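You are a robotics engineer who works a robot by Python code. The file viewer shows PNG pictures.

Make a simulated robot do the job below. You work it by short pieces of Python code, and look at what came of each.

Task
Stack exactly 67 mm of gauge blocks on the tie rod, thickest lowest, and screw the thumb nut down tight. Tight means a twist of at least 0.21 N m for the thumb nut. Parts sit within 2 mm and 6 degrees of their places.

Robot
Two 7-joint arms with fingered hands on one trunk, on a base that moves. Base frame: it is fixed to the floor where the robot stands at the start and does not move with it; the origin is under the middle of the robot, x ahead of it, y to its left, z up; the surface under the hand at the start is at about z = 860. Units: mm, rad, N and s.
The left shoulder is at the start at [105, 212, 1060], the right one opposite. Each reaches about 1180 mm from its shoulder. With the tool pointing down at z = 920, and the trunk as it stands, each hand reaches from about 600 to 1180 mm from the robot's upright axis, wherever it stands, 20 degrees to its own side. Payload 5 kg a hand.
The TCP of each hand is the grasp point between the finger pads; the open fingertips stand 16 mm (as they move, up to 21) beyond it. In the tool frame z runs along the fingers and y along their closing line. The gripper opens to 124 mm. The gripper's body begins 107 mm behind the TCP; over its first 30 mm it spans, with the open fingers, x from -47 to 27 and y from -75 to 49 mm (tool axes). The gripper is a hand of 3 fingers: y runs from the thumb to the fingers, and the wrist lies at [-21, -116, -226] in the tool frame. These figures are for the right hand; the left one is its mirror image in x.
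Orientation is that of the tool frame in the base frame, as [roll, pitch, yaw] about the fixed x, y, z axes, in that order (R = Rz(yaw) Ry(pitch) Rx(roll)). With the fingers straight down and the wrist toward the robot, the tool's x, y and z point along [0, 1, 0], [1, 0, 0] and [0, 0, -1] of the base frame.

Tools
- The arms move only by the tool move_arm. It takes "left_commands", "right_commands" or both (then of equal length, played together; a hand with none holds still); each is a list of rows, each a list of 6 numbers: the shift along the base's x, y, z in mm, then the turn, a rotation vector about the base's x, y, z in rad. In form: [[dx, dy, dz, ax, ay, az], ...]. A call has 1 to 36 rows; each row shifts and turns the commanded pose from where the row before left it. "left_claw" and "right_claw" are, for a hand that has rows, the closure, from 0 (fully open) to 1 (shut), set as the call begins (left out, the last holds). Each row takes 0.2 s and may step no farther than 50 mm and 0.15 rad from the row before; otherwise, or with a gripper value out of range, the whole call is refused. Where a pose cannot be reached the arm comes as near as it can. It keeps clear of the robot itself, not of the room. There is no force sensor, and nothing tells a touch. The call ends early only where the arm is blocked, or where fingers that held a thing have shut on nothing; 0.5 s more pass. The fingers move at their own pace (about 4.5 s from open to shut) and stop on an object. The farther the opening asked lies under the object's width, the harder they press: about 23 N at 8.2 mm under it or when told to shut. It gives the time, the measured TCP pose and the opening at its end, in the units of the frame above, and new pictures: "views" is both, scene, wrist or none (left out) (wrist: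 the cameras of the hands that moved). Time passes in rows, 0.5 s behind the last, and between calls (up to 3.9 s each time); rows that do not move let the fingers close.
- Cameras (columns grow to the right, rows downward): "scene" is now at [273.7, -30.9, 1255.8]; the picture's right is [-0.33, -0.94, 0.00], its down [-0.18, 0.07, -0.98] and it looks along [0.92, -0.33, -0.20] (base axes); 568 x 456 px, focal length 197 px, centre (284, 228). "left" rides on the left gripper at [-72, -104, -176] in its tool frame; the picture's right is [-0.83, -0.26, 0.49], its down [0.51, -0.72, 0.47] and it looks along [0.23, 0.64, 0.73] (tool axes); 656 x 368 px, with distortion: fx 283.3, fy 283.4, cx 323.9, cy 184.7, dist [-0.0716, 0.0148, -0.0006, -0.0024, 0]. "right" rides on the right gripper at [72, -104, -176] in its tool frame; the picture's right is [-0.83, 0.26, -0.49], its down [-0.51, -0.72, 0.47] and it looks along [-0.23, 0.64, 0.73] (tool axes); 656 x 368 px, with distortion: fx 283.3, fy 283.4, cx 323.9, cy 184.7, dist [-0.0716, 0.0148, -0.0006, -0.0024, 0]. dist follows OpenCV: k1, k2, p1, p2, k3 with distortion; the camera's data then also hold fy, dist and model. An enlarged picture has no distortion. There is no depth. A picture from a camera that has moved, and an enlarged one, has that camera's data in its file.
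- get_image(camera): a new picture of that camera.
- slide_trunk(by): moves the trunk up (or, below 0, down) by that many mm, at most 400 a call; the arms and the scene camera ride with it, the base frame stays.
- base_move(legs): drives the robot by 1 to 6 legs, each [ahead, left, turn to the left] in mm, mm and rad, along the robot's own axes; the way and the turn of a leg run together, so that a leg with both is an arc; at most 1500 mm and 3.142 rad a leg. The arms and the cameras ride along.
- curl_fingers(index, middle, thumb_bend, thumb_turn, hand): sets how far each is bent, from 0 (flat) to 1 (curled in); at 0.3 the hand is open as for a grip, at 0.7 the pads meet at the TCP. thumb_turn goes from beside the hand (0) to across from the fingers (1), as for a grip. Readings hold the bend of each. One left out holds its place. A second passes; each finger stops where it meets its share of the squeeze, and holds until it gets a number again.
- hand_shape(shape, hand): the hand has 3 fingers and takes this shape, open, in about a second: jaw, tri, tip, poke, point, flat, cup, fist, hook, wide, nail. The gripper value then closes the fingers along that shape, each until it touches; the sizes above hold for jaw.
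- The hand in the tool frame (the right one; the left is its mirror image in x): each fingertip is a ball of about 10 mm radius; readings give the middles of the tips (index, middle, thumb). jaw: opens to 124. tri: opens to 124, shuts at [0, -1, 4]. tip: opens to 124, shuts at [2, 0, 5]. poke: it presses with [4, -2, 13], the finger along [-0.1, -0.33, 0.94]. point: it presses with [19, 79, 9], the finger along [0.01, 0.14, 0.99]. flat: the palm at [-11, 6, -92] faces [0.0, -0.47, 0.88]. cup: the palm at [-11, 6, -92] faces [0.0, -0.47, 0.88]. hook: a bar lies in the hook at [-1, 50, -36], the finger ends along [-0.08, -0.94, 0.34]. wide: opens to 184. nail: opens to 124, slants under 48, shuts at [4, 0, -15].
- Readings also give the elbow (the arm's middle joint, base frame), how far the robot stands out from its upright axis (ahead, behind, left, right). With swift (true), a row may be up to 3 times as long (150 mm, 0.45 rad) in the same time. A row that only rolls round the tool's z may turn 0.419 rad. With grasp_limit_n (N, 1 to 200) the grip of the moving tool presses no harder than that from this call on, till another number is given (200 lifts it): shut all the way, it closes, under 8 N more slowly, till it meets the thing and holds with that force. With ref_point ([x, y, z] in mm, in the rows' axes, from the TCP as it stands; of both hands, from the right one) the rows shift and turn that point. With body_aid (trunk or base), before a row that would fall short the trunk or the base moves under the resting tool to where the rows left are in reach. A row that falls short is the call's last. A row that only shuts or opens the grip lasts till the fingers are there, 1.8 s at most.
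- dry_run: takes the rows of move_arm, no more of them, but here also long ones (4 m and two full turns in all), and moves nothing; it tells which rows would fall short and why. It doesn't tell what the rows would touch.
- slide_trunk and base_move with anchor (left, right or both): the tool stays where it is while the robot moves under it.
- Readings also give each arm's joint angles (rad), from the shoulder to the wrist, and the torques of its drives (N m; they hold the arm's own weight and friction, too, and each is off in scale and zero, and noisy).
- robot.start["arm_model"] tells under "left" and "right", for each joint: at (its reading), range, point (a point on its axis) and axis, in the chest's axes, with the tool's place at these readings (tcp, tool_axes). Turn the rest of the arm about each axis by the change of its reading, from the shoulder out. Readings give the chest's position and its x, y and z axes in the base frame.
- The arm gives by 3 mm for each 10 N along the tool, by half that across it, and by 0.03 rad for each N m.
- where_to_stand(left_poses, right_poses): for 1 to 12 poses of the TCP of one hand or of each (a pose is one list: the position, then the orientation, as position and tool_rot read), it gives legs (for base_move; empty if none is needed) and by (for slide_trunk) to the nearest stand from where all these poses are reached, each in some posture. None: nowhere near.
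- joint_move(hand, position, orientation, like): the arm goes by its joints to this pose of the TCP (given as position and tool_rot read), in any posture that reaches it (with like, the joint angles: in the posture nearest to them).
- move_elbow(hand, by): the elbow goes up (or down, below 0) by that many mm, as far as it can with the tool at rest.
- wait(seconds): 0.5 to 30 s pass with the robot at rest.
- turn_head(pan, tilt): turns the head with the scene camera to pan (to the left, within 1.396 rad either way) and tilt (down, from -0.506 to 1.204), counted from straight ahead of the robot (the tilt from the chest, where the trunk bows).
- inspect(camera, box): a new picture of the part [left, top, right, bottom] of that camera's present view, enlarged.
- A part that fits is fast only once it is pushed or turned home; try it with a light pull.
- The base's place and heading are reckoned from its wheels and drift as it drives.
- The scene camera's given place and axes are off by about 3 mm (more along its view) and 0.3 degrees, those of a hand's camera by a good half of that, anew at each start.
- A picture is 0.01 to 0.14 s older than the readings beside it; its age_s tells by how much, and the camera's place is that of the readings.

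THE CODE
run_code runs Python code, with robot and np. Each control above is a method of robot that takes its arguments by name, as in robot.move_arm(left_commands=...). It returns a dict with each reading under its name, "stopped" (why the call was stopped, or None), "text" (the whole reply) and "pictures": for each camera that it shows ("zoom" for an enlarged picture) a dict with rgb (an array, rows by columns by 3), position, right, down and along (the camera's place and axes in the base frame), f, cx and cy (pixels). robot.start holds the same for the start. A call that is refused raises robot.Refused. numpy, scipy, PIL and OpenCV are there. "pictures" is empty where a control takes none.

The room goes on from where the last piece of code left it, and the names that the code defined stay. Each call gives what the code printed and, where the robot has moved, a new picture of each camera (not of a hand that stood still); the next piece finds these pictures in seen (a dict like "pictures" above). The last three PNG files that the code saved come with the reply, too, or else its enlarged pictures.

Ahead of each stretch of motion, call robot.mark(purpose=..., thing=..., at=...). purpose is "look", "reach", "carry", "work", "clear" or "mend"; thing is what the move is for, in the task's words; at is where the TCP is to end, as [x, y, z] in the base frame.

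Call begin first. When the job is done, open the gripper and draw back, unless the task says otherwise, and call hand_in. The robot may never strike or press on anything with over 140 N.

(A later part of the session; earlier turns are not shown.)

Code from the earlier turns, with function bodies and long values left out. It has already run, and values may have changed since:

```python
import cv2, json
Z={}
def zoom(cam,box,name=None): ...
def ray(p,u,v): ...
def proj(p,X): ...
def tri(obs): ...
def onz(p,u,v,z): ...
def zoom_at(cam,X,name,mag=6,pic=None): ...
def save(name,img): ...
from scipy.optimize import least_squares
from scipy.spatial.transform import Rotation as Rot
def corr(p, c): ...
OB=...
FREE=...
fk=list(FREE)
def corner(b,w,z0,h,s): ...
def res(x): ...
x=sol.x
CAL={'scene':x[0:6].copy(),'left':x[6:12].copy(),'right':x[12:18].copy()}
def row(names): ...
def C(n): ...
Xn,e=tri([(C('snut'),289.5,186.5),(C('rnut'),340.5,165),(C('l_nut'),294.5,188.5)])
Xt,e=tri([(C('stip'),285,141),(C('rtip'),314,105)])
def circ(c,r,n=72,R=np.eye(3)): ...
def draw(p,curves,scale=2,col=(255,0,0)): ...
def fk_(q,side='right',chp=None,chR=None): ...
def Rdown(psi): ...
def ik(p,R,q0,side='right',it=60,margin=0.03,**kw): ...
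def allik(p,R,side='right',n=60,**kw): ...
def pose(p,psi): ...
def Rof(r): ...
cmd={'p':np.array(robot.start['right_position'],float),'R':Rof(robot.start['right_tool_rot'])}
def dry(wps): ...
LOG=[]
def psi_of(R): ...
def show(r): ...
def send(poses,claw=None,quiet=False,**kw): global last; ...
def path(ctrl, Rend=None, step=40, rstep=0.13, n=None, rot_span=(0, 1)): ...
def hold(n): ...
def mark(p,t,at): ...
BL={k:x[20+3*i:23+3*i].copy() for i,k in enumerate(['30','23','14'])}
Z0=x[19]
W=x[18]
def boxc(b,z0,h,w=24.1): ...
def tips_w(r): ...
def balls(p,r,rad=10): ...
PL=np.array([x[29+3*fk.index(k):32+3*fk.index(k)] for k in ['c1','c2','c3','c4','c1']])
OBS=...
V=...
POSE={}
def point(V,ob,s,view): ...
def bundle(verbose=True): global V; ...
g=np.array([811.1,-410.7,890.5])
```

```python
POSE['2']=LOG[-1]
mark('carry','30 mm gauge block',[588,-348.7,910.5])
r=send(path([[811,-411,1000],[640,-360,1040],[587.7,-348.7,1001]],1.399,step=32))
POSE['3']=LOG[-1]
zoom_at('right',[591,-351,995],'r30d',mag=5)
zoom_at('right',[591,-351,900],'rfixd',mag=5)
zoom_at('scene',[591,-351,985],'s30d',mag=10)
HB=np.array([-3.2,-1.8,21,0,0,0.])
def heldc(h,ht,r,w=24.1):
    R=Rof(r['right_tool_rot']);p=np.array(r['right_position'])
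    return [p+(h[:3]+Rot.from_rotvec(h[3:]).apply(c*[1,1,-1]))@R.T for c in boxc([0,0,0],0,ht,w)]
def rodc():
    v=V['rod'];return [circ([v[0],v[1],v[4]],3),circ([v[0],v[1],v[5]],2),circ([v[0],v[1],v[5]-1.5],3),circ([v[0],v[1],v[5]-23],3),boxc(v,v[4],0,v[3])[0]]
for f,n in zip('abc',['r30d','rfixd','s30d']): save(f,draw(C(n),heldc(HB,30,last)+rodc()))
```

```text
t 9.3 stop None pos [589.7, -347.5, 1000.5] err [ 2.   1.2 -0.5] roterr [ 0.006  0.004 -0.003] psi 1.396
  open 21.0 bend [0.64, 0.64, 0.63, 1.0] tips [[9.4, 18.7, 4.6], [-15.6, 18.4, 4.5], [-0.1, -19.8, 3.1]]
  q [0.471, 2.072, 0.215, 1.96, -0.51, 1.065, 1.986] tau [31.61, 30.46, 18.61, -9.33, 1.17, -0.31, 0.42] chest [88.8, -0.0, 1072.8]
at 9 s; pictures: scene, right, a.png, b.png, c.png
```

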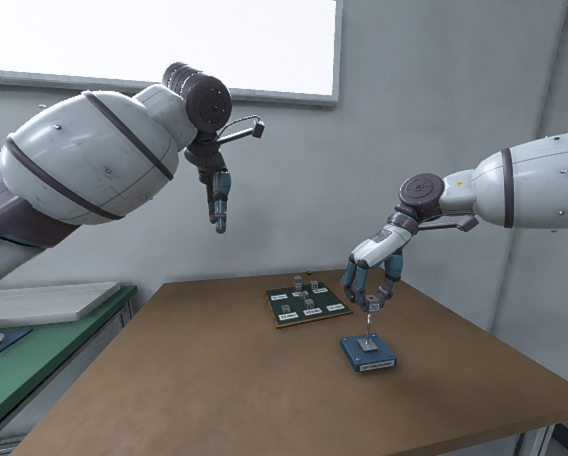

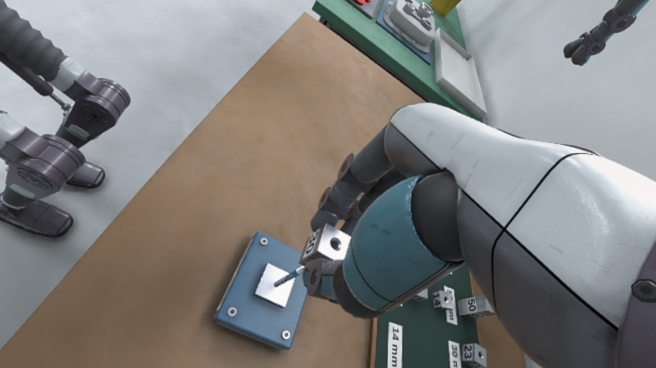

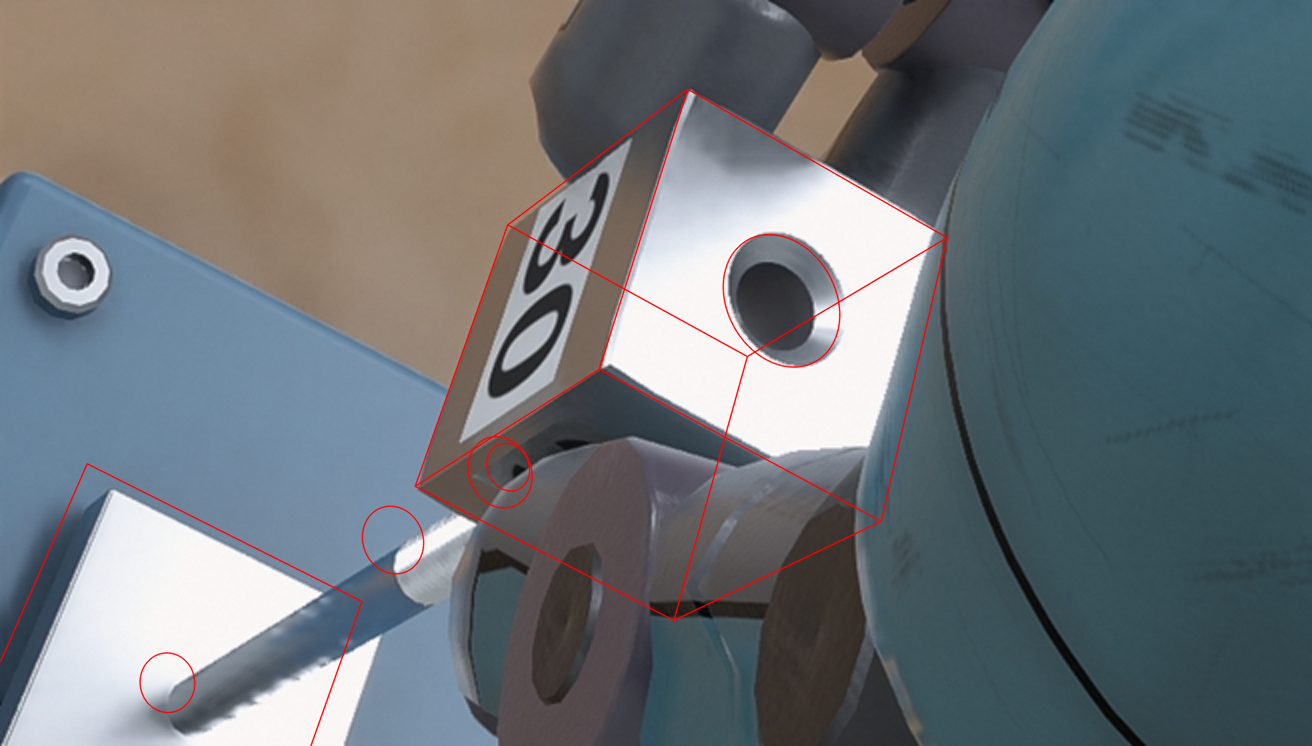

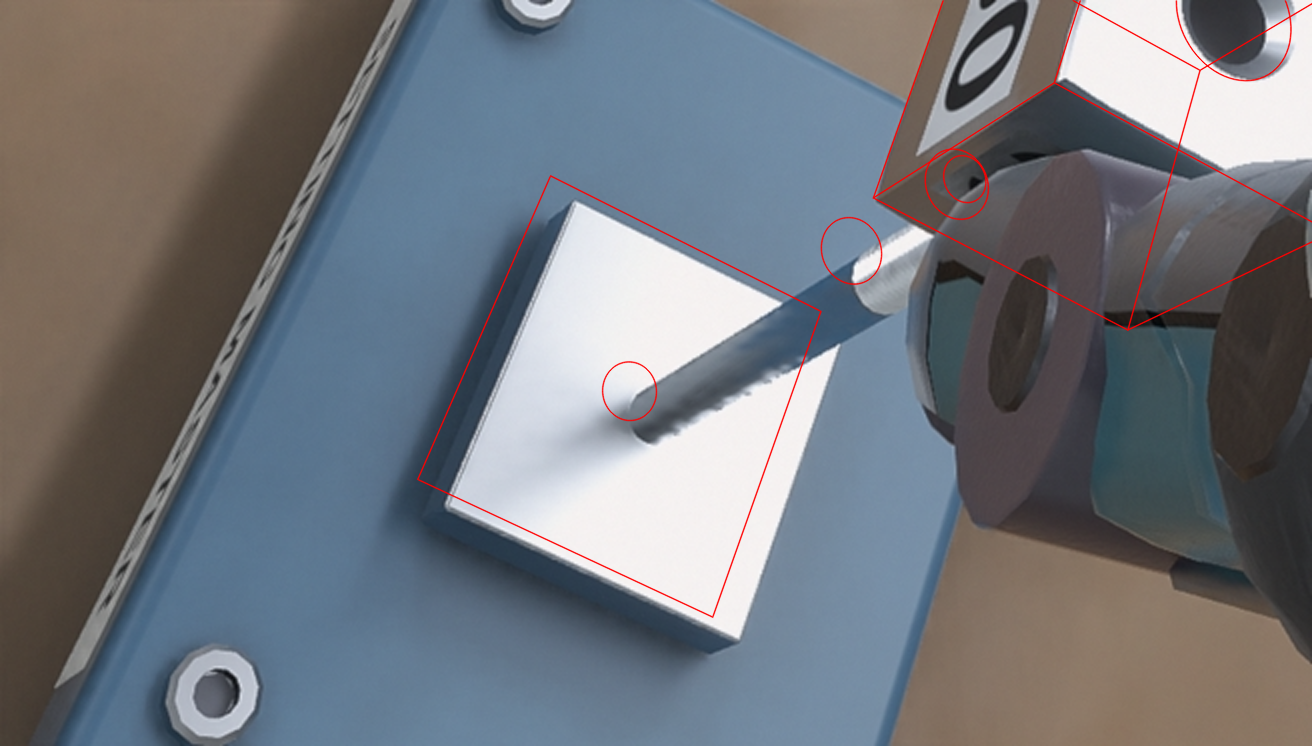

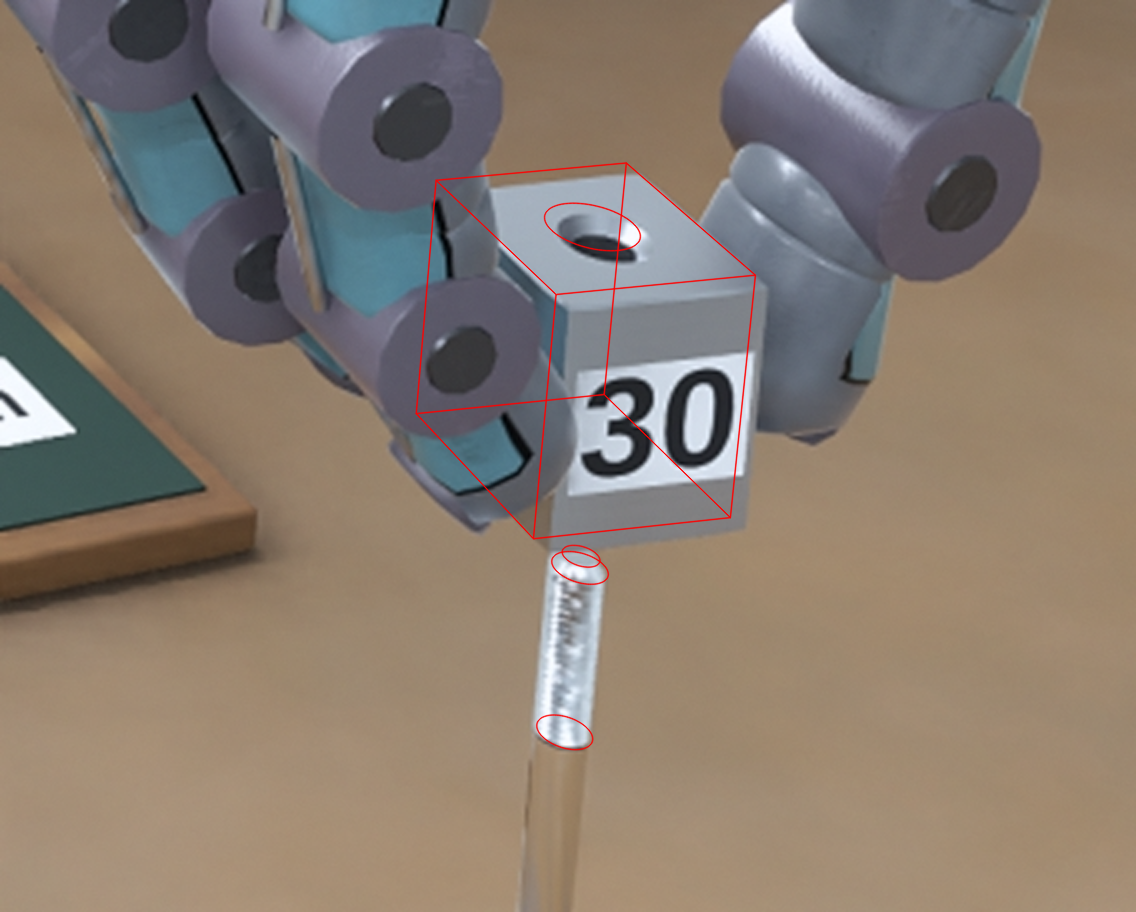

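```python
POSE['0']={k:v for k,v in robot.start.items() if k!='pictures'};POSE['1']=LOG[0]
def piv(view,n=None):
    if view[0]=='r': return np.array(POSE[view[1:]]['right_position'])
    return np.array(Z[n]['position'])
def cam(n,view,U=None):
    U=U or V;q=corr(Z[n],U['c'+n[0]]);v=U.get('v'+view,np.zeros(6));R=cv2.Rodrigues(v[3:])[0];c=piv(view,n)
    q['position']=c+v[:3]+R@(q['position']-c)
    for k in('right','down','along'):q[k]=R@q[k]
    return q
def tool(idx,U=None):
    U=U or V;r=POSE[idx];v=U.get('vr'+idx,np.zeros(6))
    return np.array(r['right_position'])+v[:3],cv2.Rodrigues(v[3:])[0]@Rof(r['right_tool_rot'])
def point(V,ob,s,view):
    if ob in('30','23','14'): return corner(V[ob],*V['wz'],float(ob),s)
    if ob=='plat': return corner(V['rod'],V['rod'][3],V['rod'][4],0,s)
    if ob=='tip': return V['rod'][[0,1,5]]-[0,0,s or 0]
    if ob[0]=='h':
        p,R=tool(view[1:],V);h=V[ob]
        return p+R@(h[:3]+cv2.Rodrigues(h[3:])[0]@np.array(s,float))
    return V[ob]
def bundle(show_=None):
    global V,SD
    for o in OBS:
        if 'v'+o[1] not in V: V['v'+o[1]]=np.zeros(6)
    ks=list(V);ix=np.cumsum([0]+[len(V[k]) for k in ks])
    un=lambda y:{k:y[ix[i]:ix[i+1]] for i,k in enumerate(ks)}
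    def f(y):
        U=un(y);r=[];cache={}
        for n,view,ob,s,u,v,sg in OBS:
            if n not in cache: cache[n]=cam(n,view,U)
            r+=list((proj(cache[n],point(U,ob,s,view))-[u,v])/sg)
        r+=list(U['cs']/[2.5,2.5,4,.004,.004,.004])+list(U['cl']/[1.4,1.4,2,.0025,.0025,.0025])+list(U['cr']/[1.4,1.4,2,.0025,.0025,.0025])
        for k in ks:
            if k[0]=='v': r+=list(U[k]/(np.array([.15]*3+[.0004]*3) if k[1]=='s' else np.array([1.2]*3+[.002]*3)))
            if k[0]=='h': r+=list(U[k][3:]/.05)
        return np.array(r)
    so=least_squares(f,np.concatenate([V[k] for k in ks]),x_scale='jac',max_nfev=8)
    V={k:v.copy() for k,v in un(so.x).items()};SD=un(np.sqrt(np.diag(np.linalg.pinv(so.jac.T@so.jac))))
    CAL.update(scene=V['cs'],left=V['cl'],right=V['cr'])
    print('rms',np.sqrt(np.mean(so.fun**2)))
    for i,o in enumerate(OBS):
        if np.abs(so.fun[2*i:2*i+2]).max()>2.5:print('  big',o,so.fun[2*i:2*i+2])
    for k in (show_ or ks): print(k,V[k],SD[k])
OBS=[(o[:6]+(2.5,)) if o[1][1:]=='0' and o[2] in('30','23','14') and o[3][:2]!=(0,0) else o for o in OBS]
def add(n,view,ob,d,sg=1.,sc=2):
    for s,uv in d.items(): OBS.append((n,view,ob,s,uv[0]/sc,uv[1]/sc,sg))
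hw=11.95
V['h30']=HB.copy()
add('r30d','r3','h30',{(hw,hw,-30):(692,90),(hw,-hw,-30):(604,367),(0,0,-30):(785,299),(hw,-hw,0):(418,486)})
add('rfixd','r3','plat',{(-1,1,0):(574,201),(-1,-1,0):(445,509),(1,-1,0):(739,642)})
add('rfixd','r3','tip',{23:(884,281)},1.5)
add('s30d','s3','h30',{(hw,-hw,-30):(768,286),(hw,hw,-30):(568,307),(-hw,-hw,-30):(638,175),(0,0,-30):(604,239),(hw,-hw,0):(745,528),(hw,hw,0):(549,550)})
add('s30d','s3','tip',{0:(578,556),23:(562,732)})
bundle()
def heldw(name,idx):
    p,R=tool(idx);h=V[name];return p+R@h[:3],R@Rot.from_rotvec(h[3:]).as_matrix()
def heldc2(name,ht,idx):
    p,R=heldw(name,idx);return [p+(c*[1,1,-1])@R.T for c in boxc([0,0,0],0,ht)]
p,R=heldw('h30','3');print(p,R[:,2],psi_of(R),'to rod',V['rod'][[0,1,5]]-p)
for f,n,vw in zip('abc',['r30d','rfixd','s30d'],['r3','r3','s3']): save(f,draw(cam(n,vw),heldc2('h30',30,'3')+rodc()))
```

```text
rms 0.6532810559664929
  big ('r23', 'r0', '23', (-1, 1, 1), 275, 157, 2.5) [ 0.303 -2.507]
  big ('r23', 'r0', '23', (1, -1, 0), 393, 263, 2.5) [-0.966  2.501]
cs [-0.471  2.169  3.192 -0.004 -0.002  0.003] [1.34  1.488 1.378 0.002 0.002 0.002]
cl [-0.836 -1.315 -1.249  0.001 -0.001  0.   ] [1.189 1.165 1.494 0.002 0.002 0.002]
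cr [-0.181 -0.046  1.913  0.002 -0.002  0.002] [0.978 1.022 1.256 0.002 0.002 0.002]
wz [ 23.701 867.988] [0.114 1.664]
30 [ 816.054 -410.404    0.1  ] [1.232 1.04  0.005]
23 [ 908.391 -376.631   -0.263] [1.428 1.127 0.008]
14 [ 859.434 -306.869    0.1  ] [1.305 1.071 0.008]
rod [ 592.057 -350.745   -0.17    34.195  888.206  968.076] [0.922 0.869 0.004 0.141 1.561 1.45 ]
nut [1035.43  -418.946  876.894] [1.884 1.314 1.834]
18 [ 803.755 -302.755  886.86 ] [1.332 1.107 1.777]
50 [ 915.752 -309.604  918.349] [1.677 1.223 1.81 ]
11 [ 808.093 -222.002  879.297] [1.357 1.151 1.787]
vs0 [ 0.016  0.014 -0.023  0.     0.     0.   ] [0.143 0.144 0.143 0.    0.    0.   ]
vl0 [ 0.569 -0.085  1.088  0.    -0.001 -0.   ] [1.064 1.062 1.1   0.002 0.002 0.002]
vr0 [-0.019 -0.973  0.975  0.002 -0.001  0.   ] [1.006 1.038 0.903 0.002 0.002 0.001]
vr1 [ 1.552 -0.105 -1.448 -0.    -0.001  0.001] [0.885 0.9   0.818 0.002 0.002 0.002]
h30 [-2.797 -1.487 20.074  0.009  0.002  0.002] [0.953 0.992 1.43  0.005 0.005 0.006]
vr3 [-2.311  1.122 -0.068  0.     0.001 -0.001] [0.81  0.841 0.859 0.002 0.002 0.002]
vs3 [-0.013 -0.013  0.015 -0.    -0.    -0.   ] [0.143 0.144 0.143 0.    0.    0.   ]
[ 589.79  -348.197  980.334] [-0.008 -0.002 -1.   ] 1.393160522289923 to rod [  2.267  -2.548 -12.258]
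at 9 s; pictures: a.png, b.png, c.png
```

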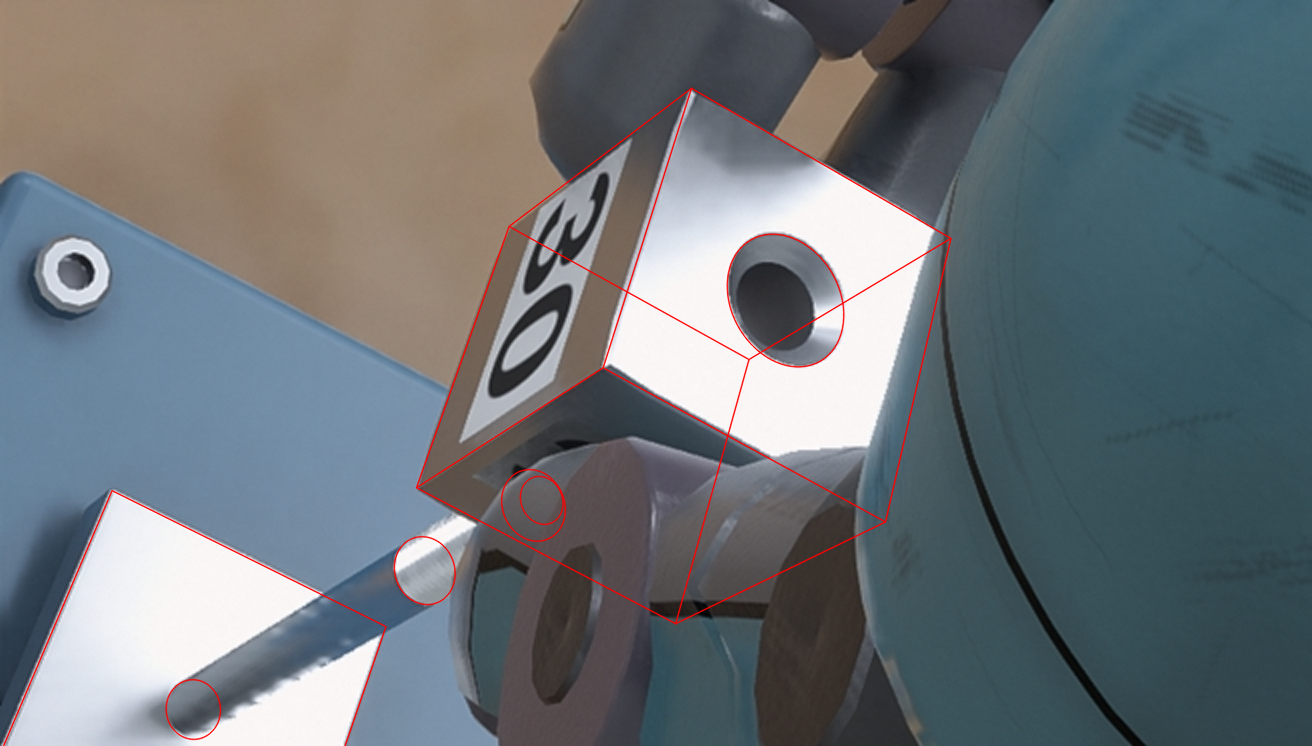

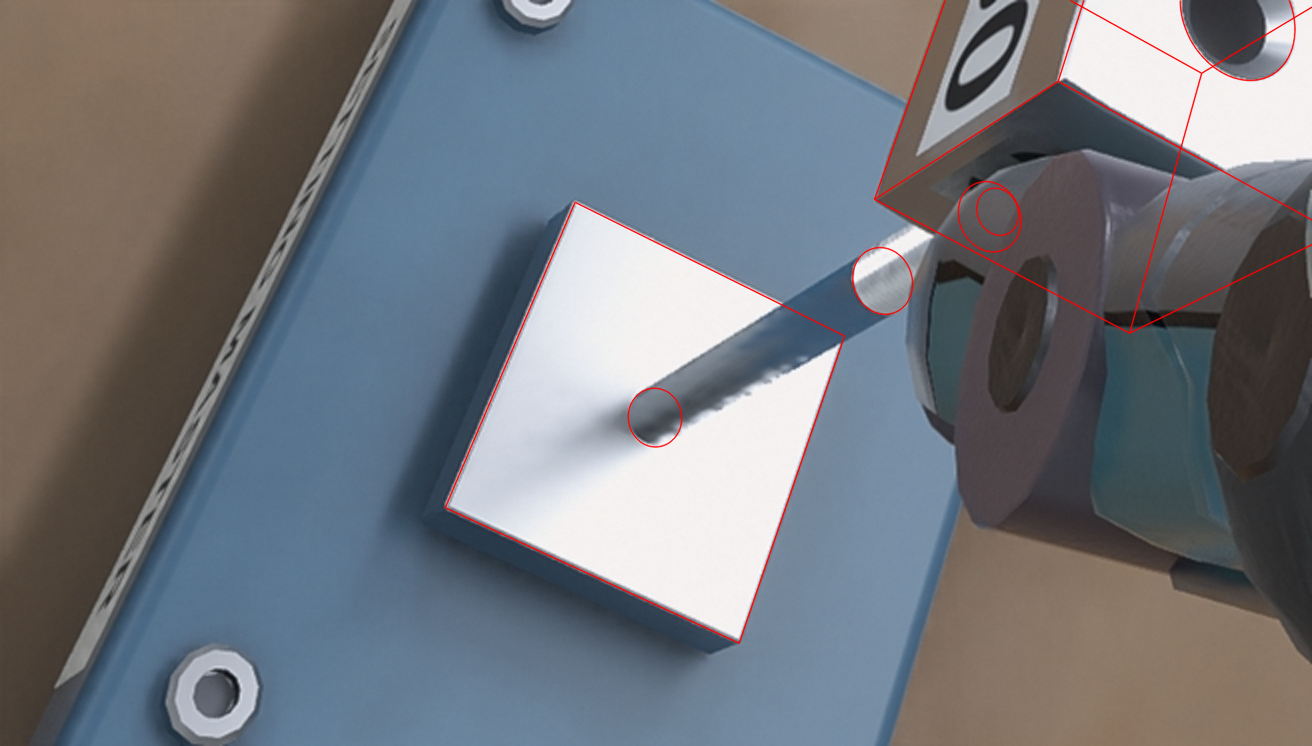

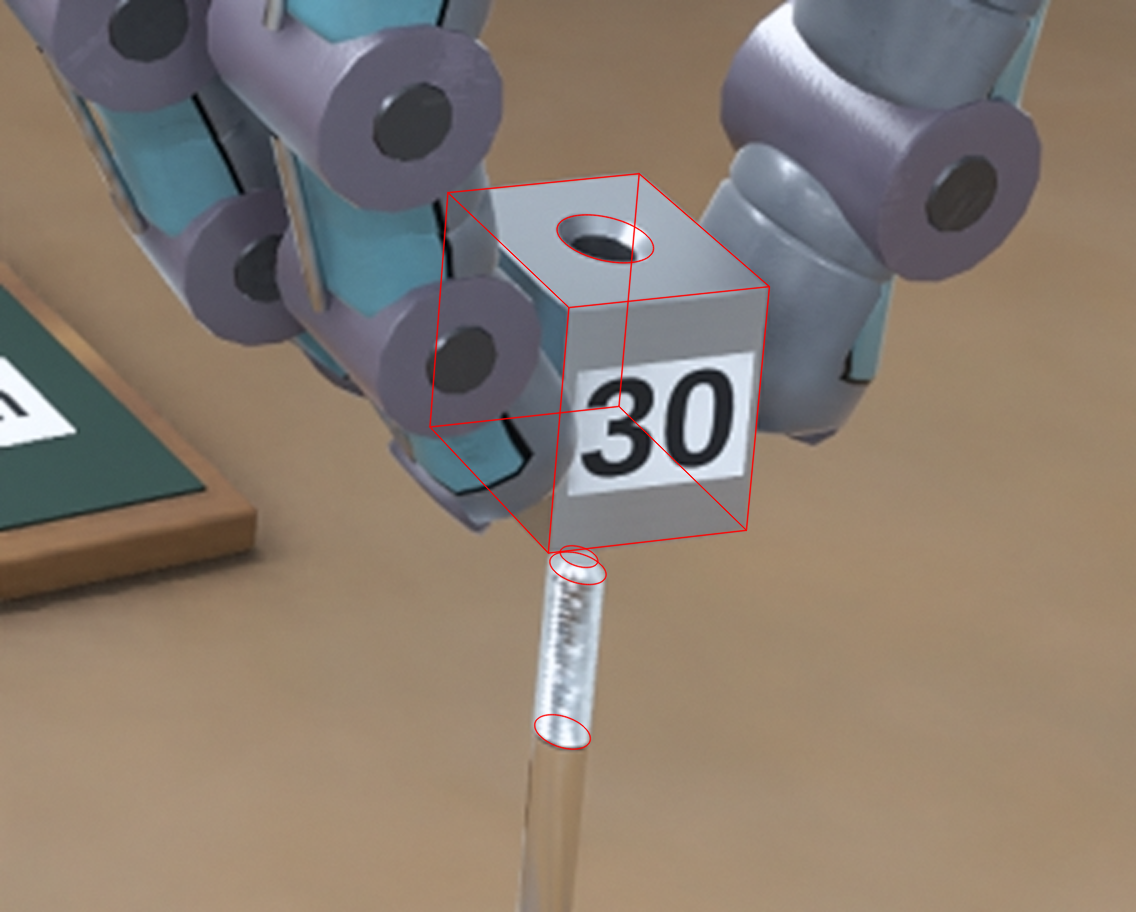

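```python
def rot(v,R=None): return Rot.from_rotvec(v).as_matrix()@(cmd['R'] if R is None else R)
r=send(path([cmd['p']+[2.1,-2.6,-10]],rot([.002,-.007,.007]),n=3))
def look(idx,prev,name,ht,zs=975,mag=10):
    POSE[idx]=LOG[-1];V['vr'+idx]=V['vr'+prev].copy()
    p,R=heldw(name,idx)
    zoom_at('right',p-[0,0,25],'rL'+idx,mag=4.5)
    zoom_at('scene',[591,-351,zs],'sL'+idx,mag=mag)
    over(idx,name,ht)
def over(idx,name,ht):
    p,R=heldw(name,idx);print('held',p,R[:,2],psi_of(R),'to rod',V['rod'][[0,1,5]]-p)
    for f,c in zip('ab','rs'): save(f,draw(cam(c+'L'+idx,c+idx),heldc2(name,ht,idx)+rodc()))
look('4','3','h30',30)
```

```text
t 10.2 stop None pos [590.5, -351.4, 990.1] err [ 0.7 -0.1 -0.9] roterr [0.002 0.003 0.001] psi 1.407
  open 21.0 bend [0.64, 0.64, 0.63, 1.0] tips [[9.4, 18.7, 4.6], [-15.6, 18.4, 4.5], [-0.1, -19.8, 3.1]]
  q [0.461, 2.063, 0.208, 1.963, -0.52, 1.056, 1.967] tau [31.01, 31.13, 18.94, -9.08, 1.01, -0.4, 0.33] chest [89.0, -0.0, 1072.8]
held [ 590.765 -352.116  969.957] [-0.    -0.005 -1.   ] 1.4041292355185395 to rod [ 1.292  1.372 -1.881]
at 10 s; pictures: scene, right, a.png, b.png
```

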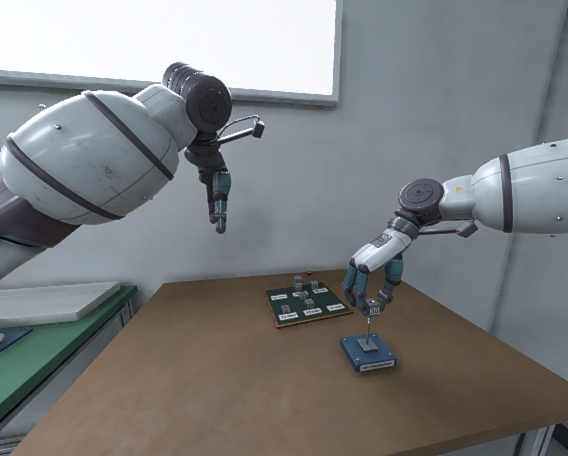

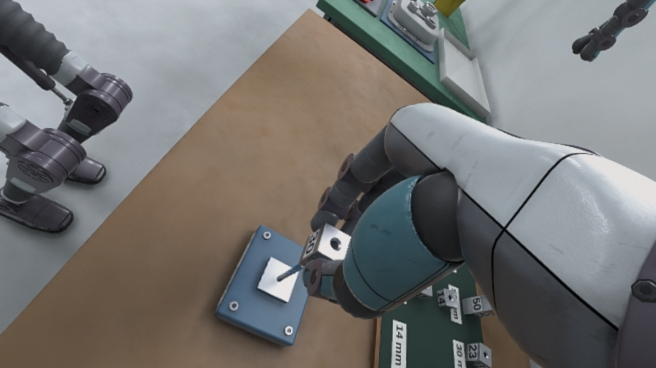

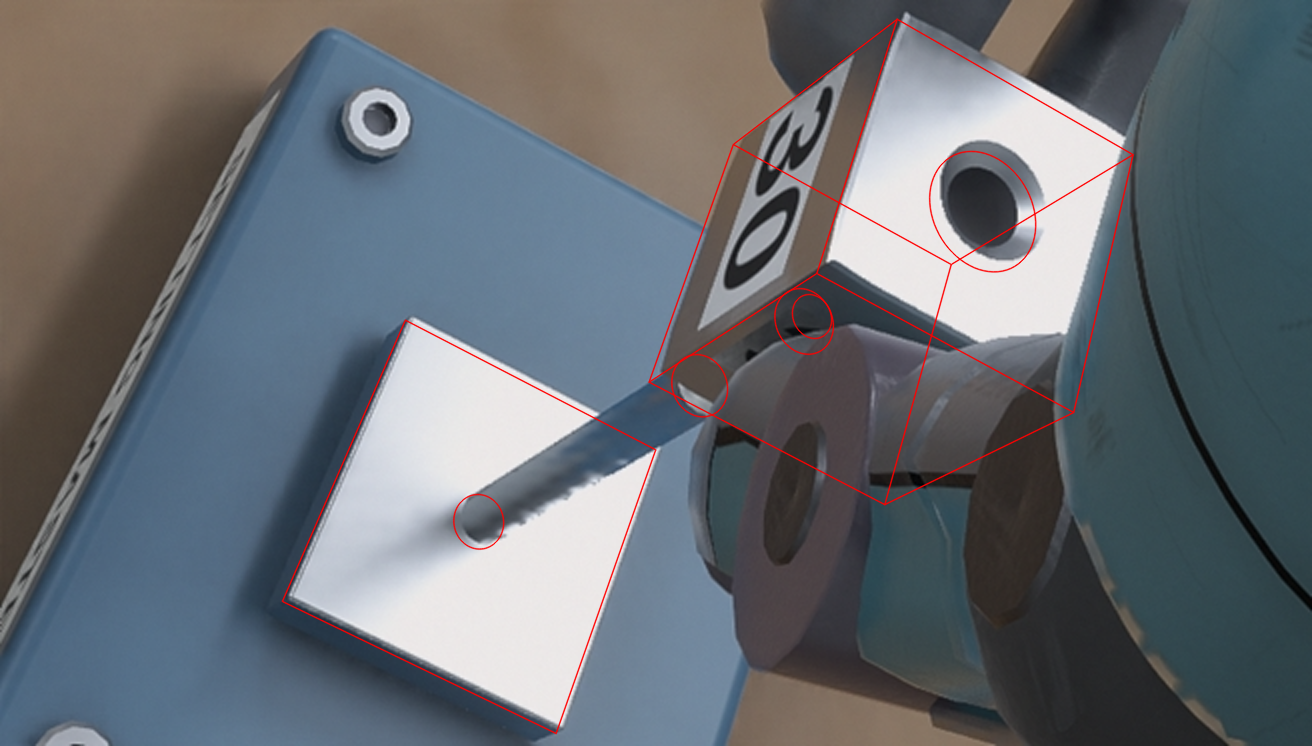

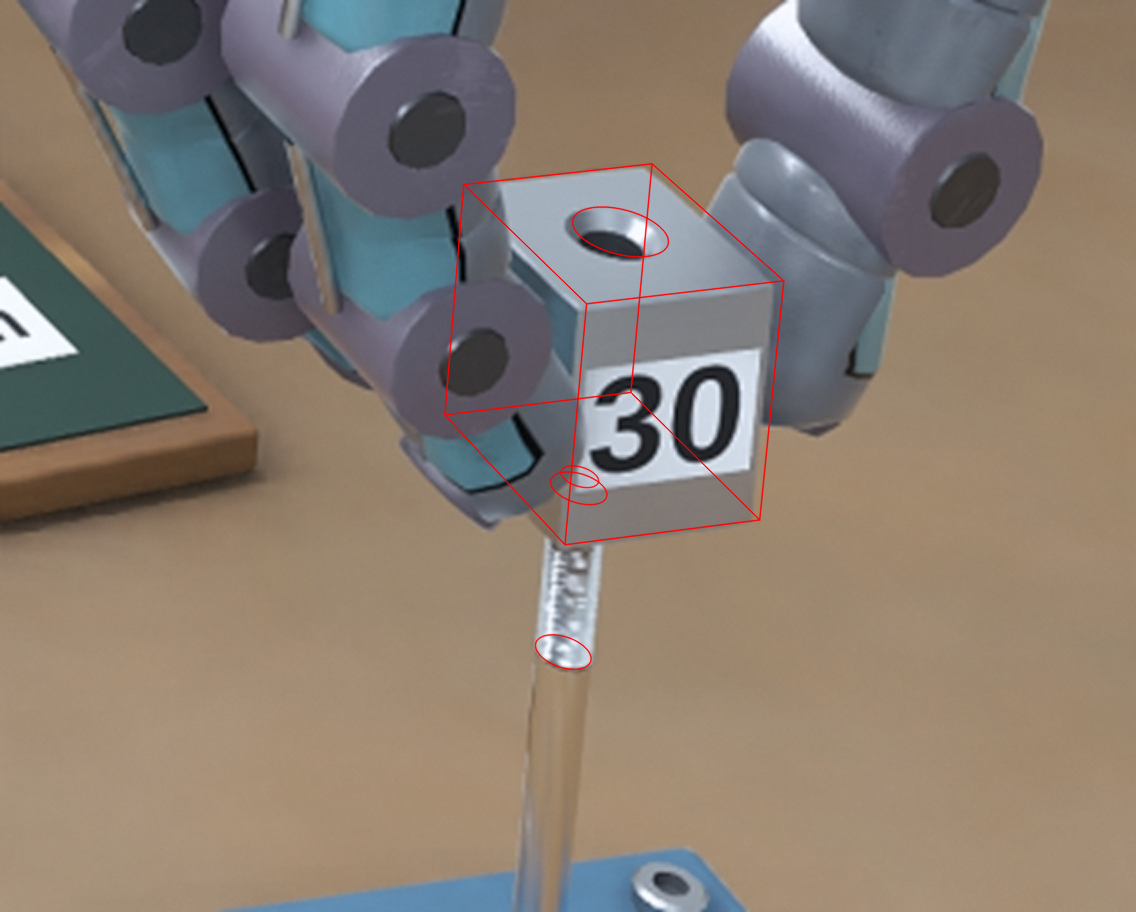

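```python
for n,i in [('r30','0'),('r_fix','0'),('r30b','1'),('rfixb','1'),('r30c','2'),('r30d','3'),('rfixd','3'),('rL4','4')]:
    r=POSE[i];R=Rof(r['right_tool_rot']);p=Z[n]
    print(n,p['position'],R.T@(p['position']-r['right_position']),R.T@p['right'],R.T@p['along'],p['age_s'],p['f'],p['cx'],p['cy'])
print(seen['right']['position'])
for _ in range(2):
    r=robot.get_image(camera='right');print(r['text'][:900]);print(r['pictures']['right']['position'])
for n,uv in [('r30d',(785,299)),('rL4',(992,200))]:
    p=Z[n];print((uv[0]/2-p['cx'])/p['f'],(uv[1]/2-p['cy'])/p['f'])
```

```text
r30 [ 376.2 -543.7 1278. ] [  71.646 -103.889 -175.21 ] [-0.831  0.261 -0.491] [-0.231  0.64   0.732] 0.107 2427.2 1186.7 1104.2
r_fix [ 376.2 -543.7 1278. ] [  71.646 -103.889 -175.21 ] [-0.831  0.261 -0.491] [-0.231  0.64   0.732] 0.107 901.8 1007.4 354.4
r30b [ 751.3 -521.5 1105.7] [  72.902 -103.917 -177.939] [-0.83   0.263 -0.492] [-0.232  0.64   0.733] 0.135 1392.0 439.3 -198.4
rfixb [ 751.3 -521.5 1105.7] [  72.902 -103.917 -177.939] [-0.83   0.263 -0.492] [-0.232  0.64   0.733] 0.135 1020.9 1075.5 667.6
r30c [ 749.4 -522.5 1065.8] [  73.184 -104.659 -177.277] [-0.83   0.265 -0.491] [-0.231  0.638  0.734] 0.114 1400.5 313.8 -122.5
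r30d [ 499.7 -439.  1177.1] [  73.62  -104.755 -176.823] [-0.829  0.262 -0.494] [-0.234  0.641  0.731] 0.12 1398.7 333.7 -144.7
rfixd [ 499.7 -439.  1177.1] [  73.62  -104.755 -176.823] [-0.829  0.262 -0.494] [-0.234  0.641  0.731] 0.12 1376.1 560.7 -282.6
rL4 [ 501.4 -442.4 1165.7] [  72.563 -103.488 -176.296] [-0.83   0.26  -0.493] [-0.233  0.642  0.73 ] 0.135 1259.3 442.6 -164.7
[ 501.4 -442.4 1165.7]
taken
[ 501.4 -442.4 1165.7]
taken
[ 501.4 -442.4 1165.7]
0.04203903624794453 0.21033817115893327
0.0424045104423092 0.2101961407130946
at 10 s; pictures: none, as the robot has not moved
```

```python
M_p=np.array([72.5,-104.1,-176.5])
M_R=np.stack([[-0.830,0.262,-0.492],np.cross([-0.232,0.640,0.732],[-0.830,0.262,-0.492]),[-0.232,0.640,0.732]],1);U_,_,Vt_=np.linalg.svd(M_R);M_R=U_@Vt_
def tool_from(p):
    q=corr(p,np.zeros(6));R=np.stack([q['right'],q['down'],q['along']],1)@M_R.T
    return q['position']-R@M_p,R
TP={i:tool_from(Z[n]) for n,i in [('r30','0'),('r30b','1'),('r30c','2'),('r30d','3'),('rL4','4')]}
for i in TP: print(i,TP[i][0],POSE[i]['right_position'])
def tool(idx,U=None):
    U=U or V;p,R=TP[idx];v=U.get('vr'+idx,np.zeros(6))
    return p+v[:3],cv2.Rodrigues(v[3:])[0]@R
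def look(idx,prev,name,ht,zs=975,mag=10,dz=-25):
    POSE[idx]=LOG[-1];V['vr'+idx]=V['vr'+prev].copy()
    TP[idx]=tool_from(robot.get_image(camera='right')['pictures']['right'])
    print('tool by cam',TP[idx][0],'minus cmd',TP[idx][0]-cmd['p'])
    p,R=heldw(name,idx)
    zoom_at('right',p+[0,0,dz],'rL'+idx,mag=4.5)
    zoom_at('scene',[591,-351,zs],'sL'+idx,mag=mag)
    over(idx,name,ht)
add('rL4','r4','h30',{(hw,hw,-30):(905,13),(hw,-hw,-30):(828,261),(0,0,-30):(992,200)})
add('rL4','r4','plat',{(-1,1,0):(411,317),(-1,-1,0):(289,597),(1,-1,0):(561,728)})
add('sL4','s4','h30',{(hw,-hw,-30):(774,282),(hw,hw,-30):(578,303),(-hw,-hw,-30):(645,167),(0,0,-30):(613,233),(hw,-hw,0):(752,519),(hw,hw,0):(558,543)},1.3)
add('sL4','s4','tip',{23:(563,653)})
bundle(['rod','h30','vr3','vr4'])
over('4','h30',30)
```

```text
0 [ 480.25  -616.16  1101.454] [480.0, -615.5, 1102.8]
1 [ 813.617 -410.789  929.334] [814.1, -410.8, 928.0]
2 [ 811.338 -411.787  889.302] [812.2, -410.7, 888.9]
3 [ 588.911 -347.825 1001.106] [589.7, -347.5, 1000.5]
4 [ 590.691 -350.326  990.215] [590.5, -351.4, 990.1]
rms 0.6344646828039294
  big ('r23', 'r0', '23', (-1, 1, 1), 275, 157, 2.5) [ 0.307 -2.504]
  big ('r23', 'r0', '23', (1, -1, 0), 393, 263, 2.5) [-0.963  2.509]
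rod [ 592.569 -350.619   -0.17    34.177  888.141  967.96 ] [0.894 0.845 0.003 0.125 1.504 1.408]
h30 [-3.139 -0.889 20.758  0.011  0.004  0.003] [0.902 0.927 1.369 0.004 0.004 0.005]
vr3 [-1.488  0.985 -0.108  0.     0.    -0.001] [0.677 0.693 0.697 0.002 0.002 0.002]
vr4 [-2.123  0.283  0.269  0.     0.001 -0.   ] [0.68  0.695 0.703 0.002 0.002 0.002]
held [ 591.588 -351.285  969.727] [-0.002 -0.004 -1.   ] 1.4028192696175181 to rod [ 0.981  0.666 -1.768]
at 10 s; pictures: a.png, b.png
```

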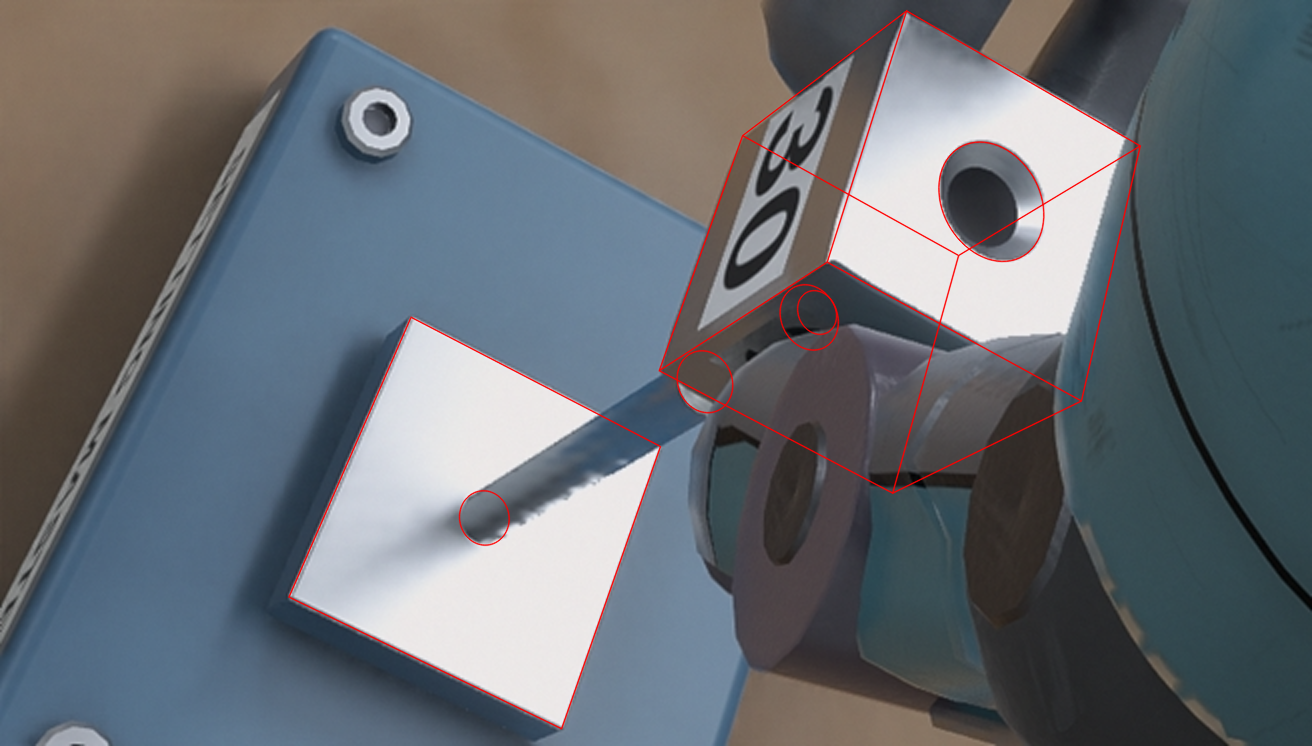

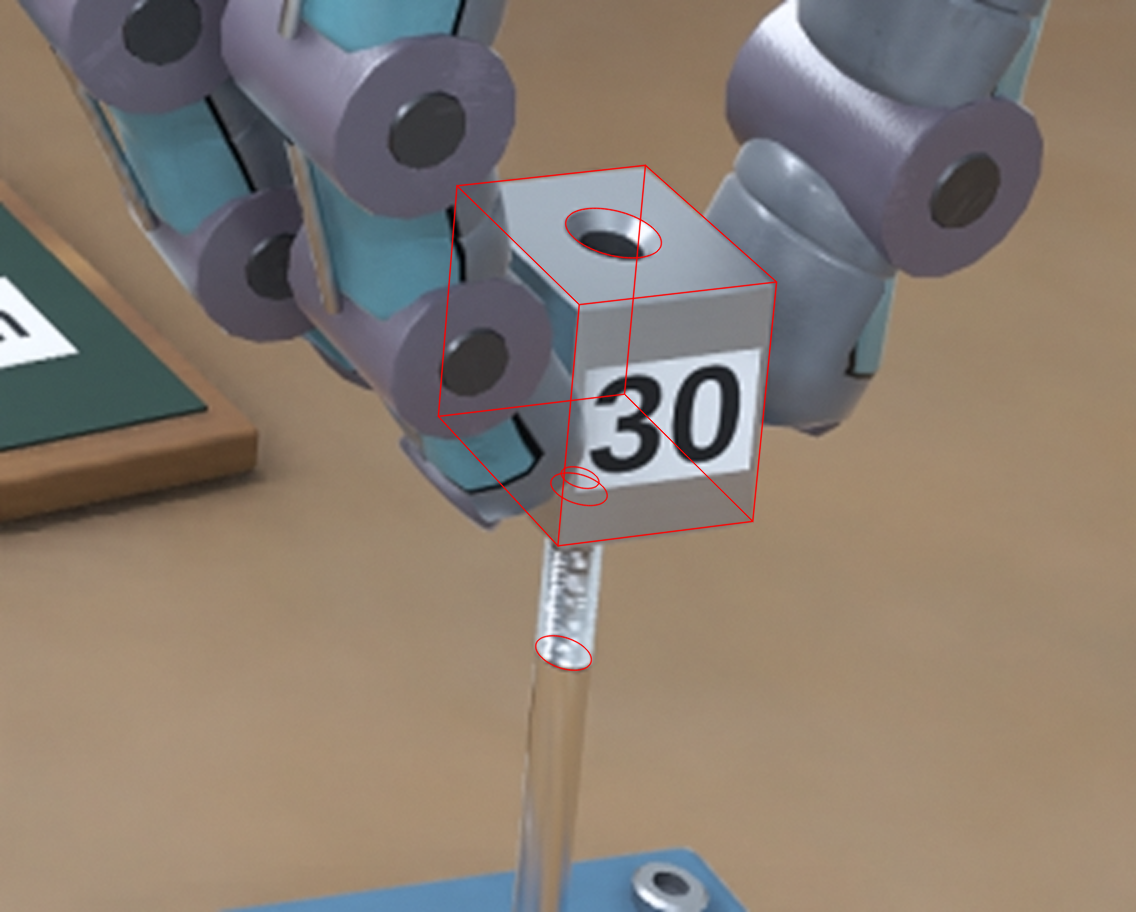

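```python
def steps(ds,R=None):
    out=[];p=cmd['p'].copy()
    for d in ds: p=p+np.array(d,float);out.append((p,cmd['R'] if R is None else R))
    return out
r=send(steps([[.95,.65,-.7],[0,0,-1.5],[0,0,-2],[0,0,-2.5],[0,0,-3]],rot([.003,-.001,0])))
look('5','4','h30',30)
```

```text
t 11.5 stop None pos [591.3, -350.9, 979.8] err [ 0.55 -0.25 -1.5 ] roterr [-0.001  0.004 -0.001] psi 1.405
  open 21.0 bend [0.64, 0.64, 0.63, 1.0] tips [[9.4, 18.7, 4.6], [-15.6, 18.4, 4.5], [-0.1, -19.8, 3.1]]
  q [0.449, 2.061, 0.204, 1.969, -0.527, 1.038, 1.962] tau [33.12, 31.11, 19.04, -8.69, 0.96, -0.4, 0.35] chest [89.0, -0.0, 1072.8]
tool by cam [ 591.214 -350.032  981.165] minus cmd [ 0.464  0.618 -0.135]
held [ 592.123 -351.042  960.682] [-0.002 -0.006 -1.   ] 1.4016326032360782 to rod [0.445 0.422 7.278]
at 12 s; pictures: scene, right, a.png, b.png
```

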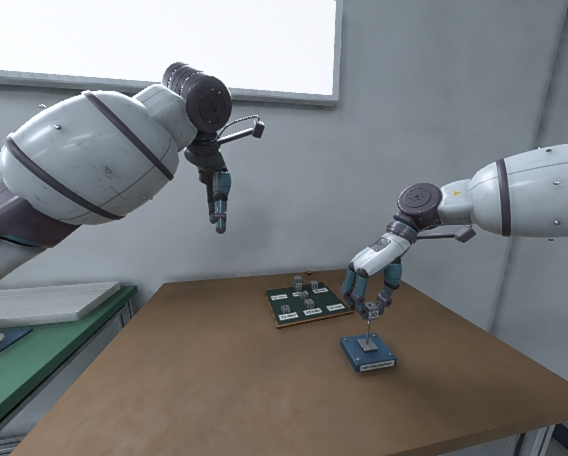

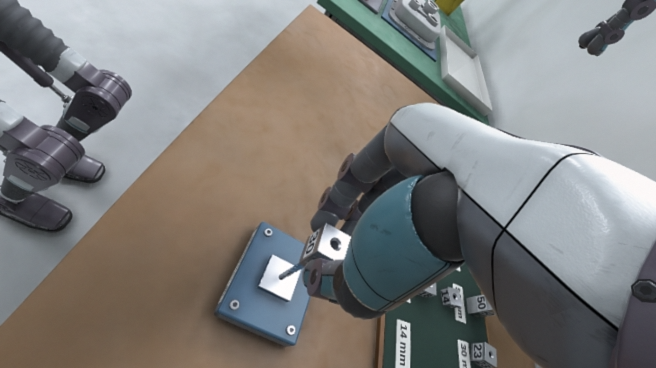

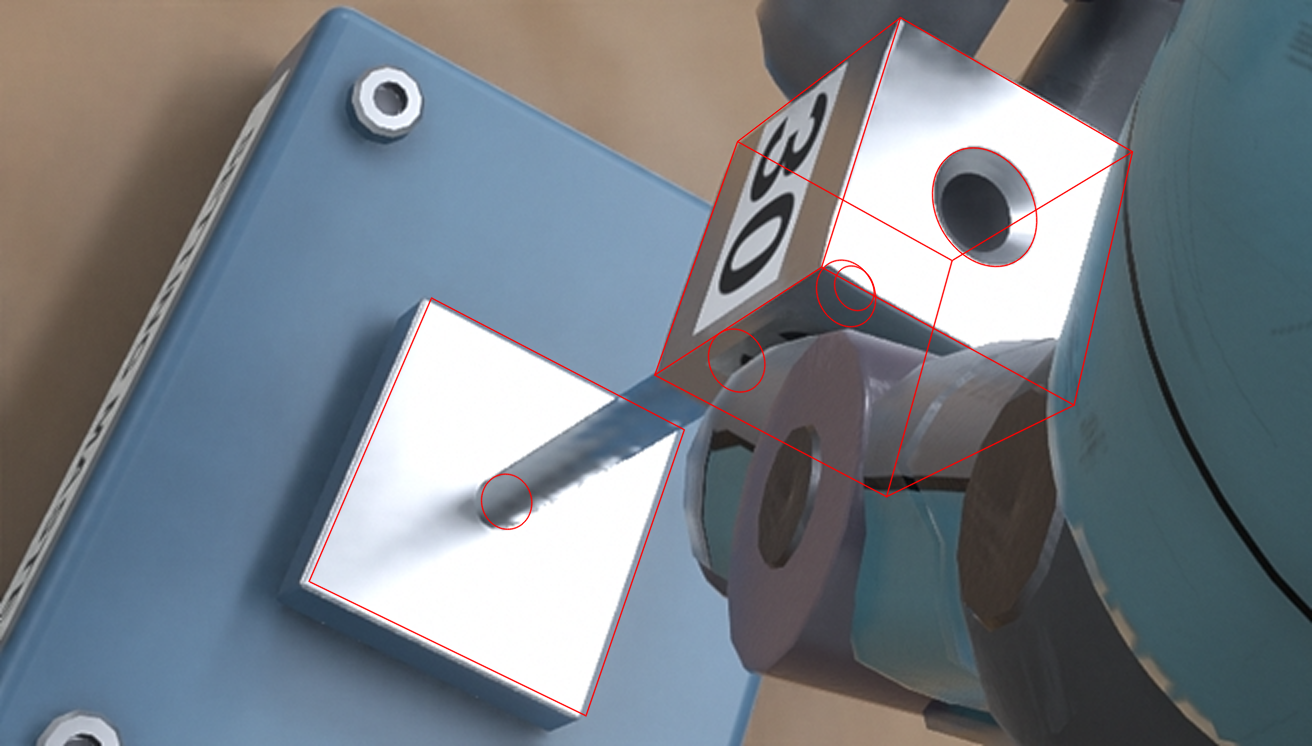

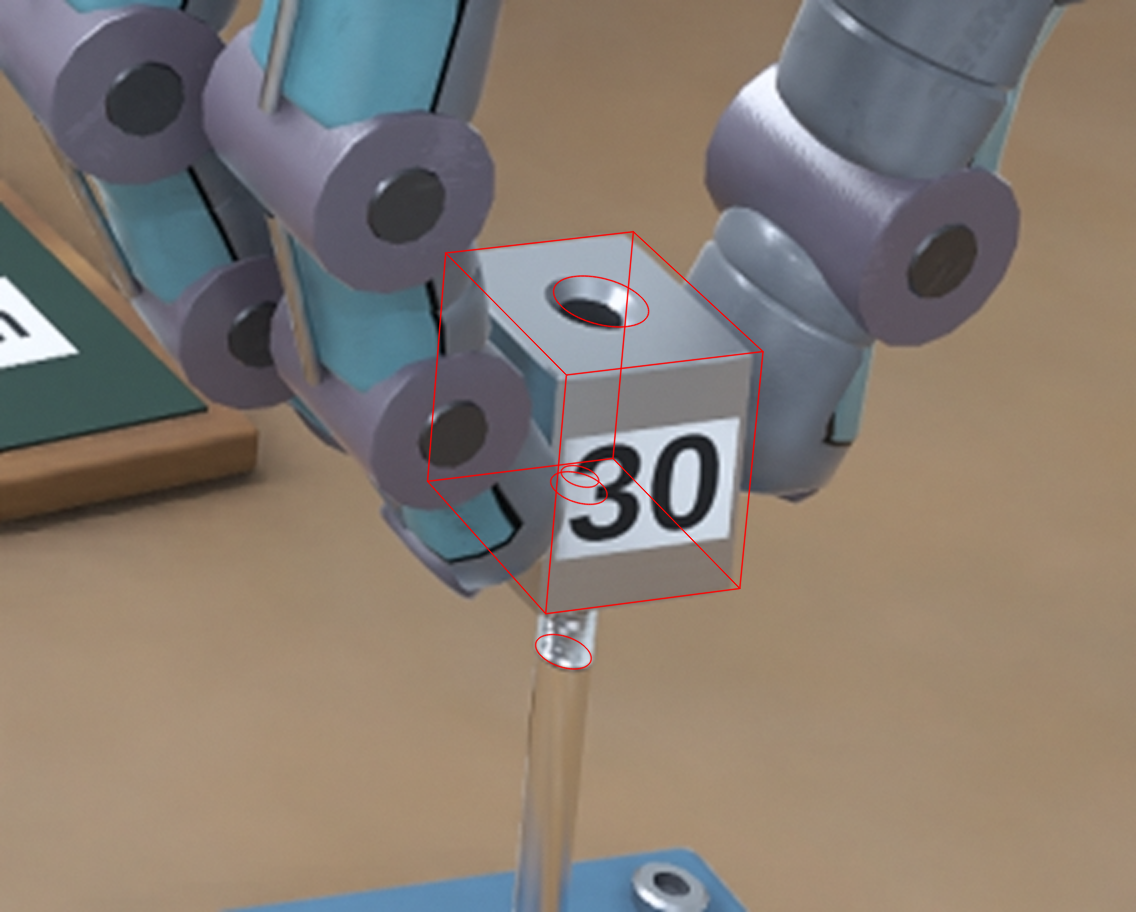

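```python
INS30=(cmd['p'].copy(),cmd['R'].copy())
r=send(steps([[0,0,-d] for d in [5,9,12,12,12,10,7,3.5,1.3]]))
look('6','5','h30',30,zs=925,mag=8,dz=10)
```

```text
t 13.7 stop None pos [590.8, -349.5, 911.4] err [0.05 1.15 1.9 ] roterr [-0.001  0.002 -0.001] psi 1.405
  open 21.0 bend [0.64, 0.64, 0.63, 1.0] tips [[9.4, 18.7, 4.6], [-15.6, 18.4, 4.5], [-0.1, -19.8, 3.1]]
  q [0.36, 2.023, 0.176, 2.007, -0.59, 0.937, 1.925] tau [29.8, 30.52, 17.55, -6.96, 0.54, -0.35, 0.37] chest [88.8, 0.1, 1072.6]
tool by cam [ 590.854 -350.18   910.369] minus cmd [0.104 0.47  0.869]
held [ 591.766 -351.147  889.884] [-0.001 -0.004 -1.   ] 1.4015180248961583 to rod [ 0.803  0.528 78.076]
at 14 s; pictures: scene, right, a.png, b.png
```

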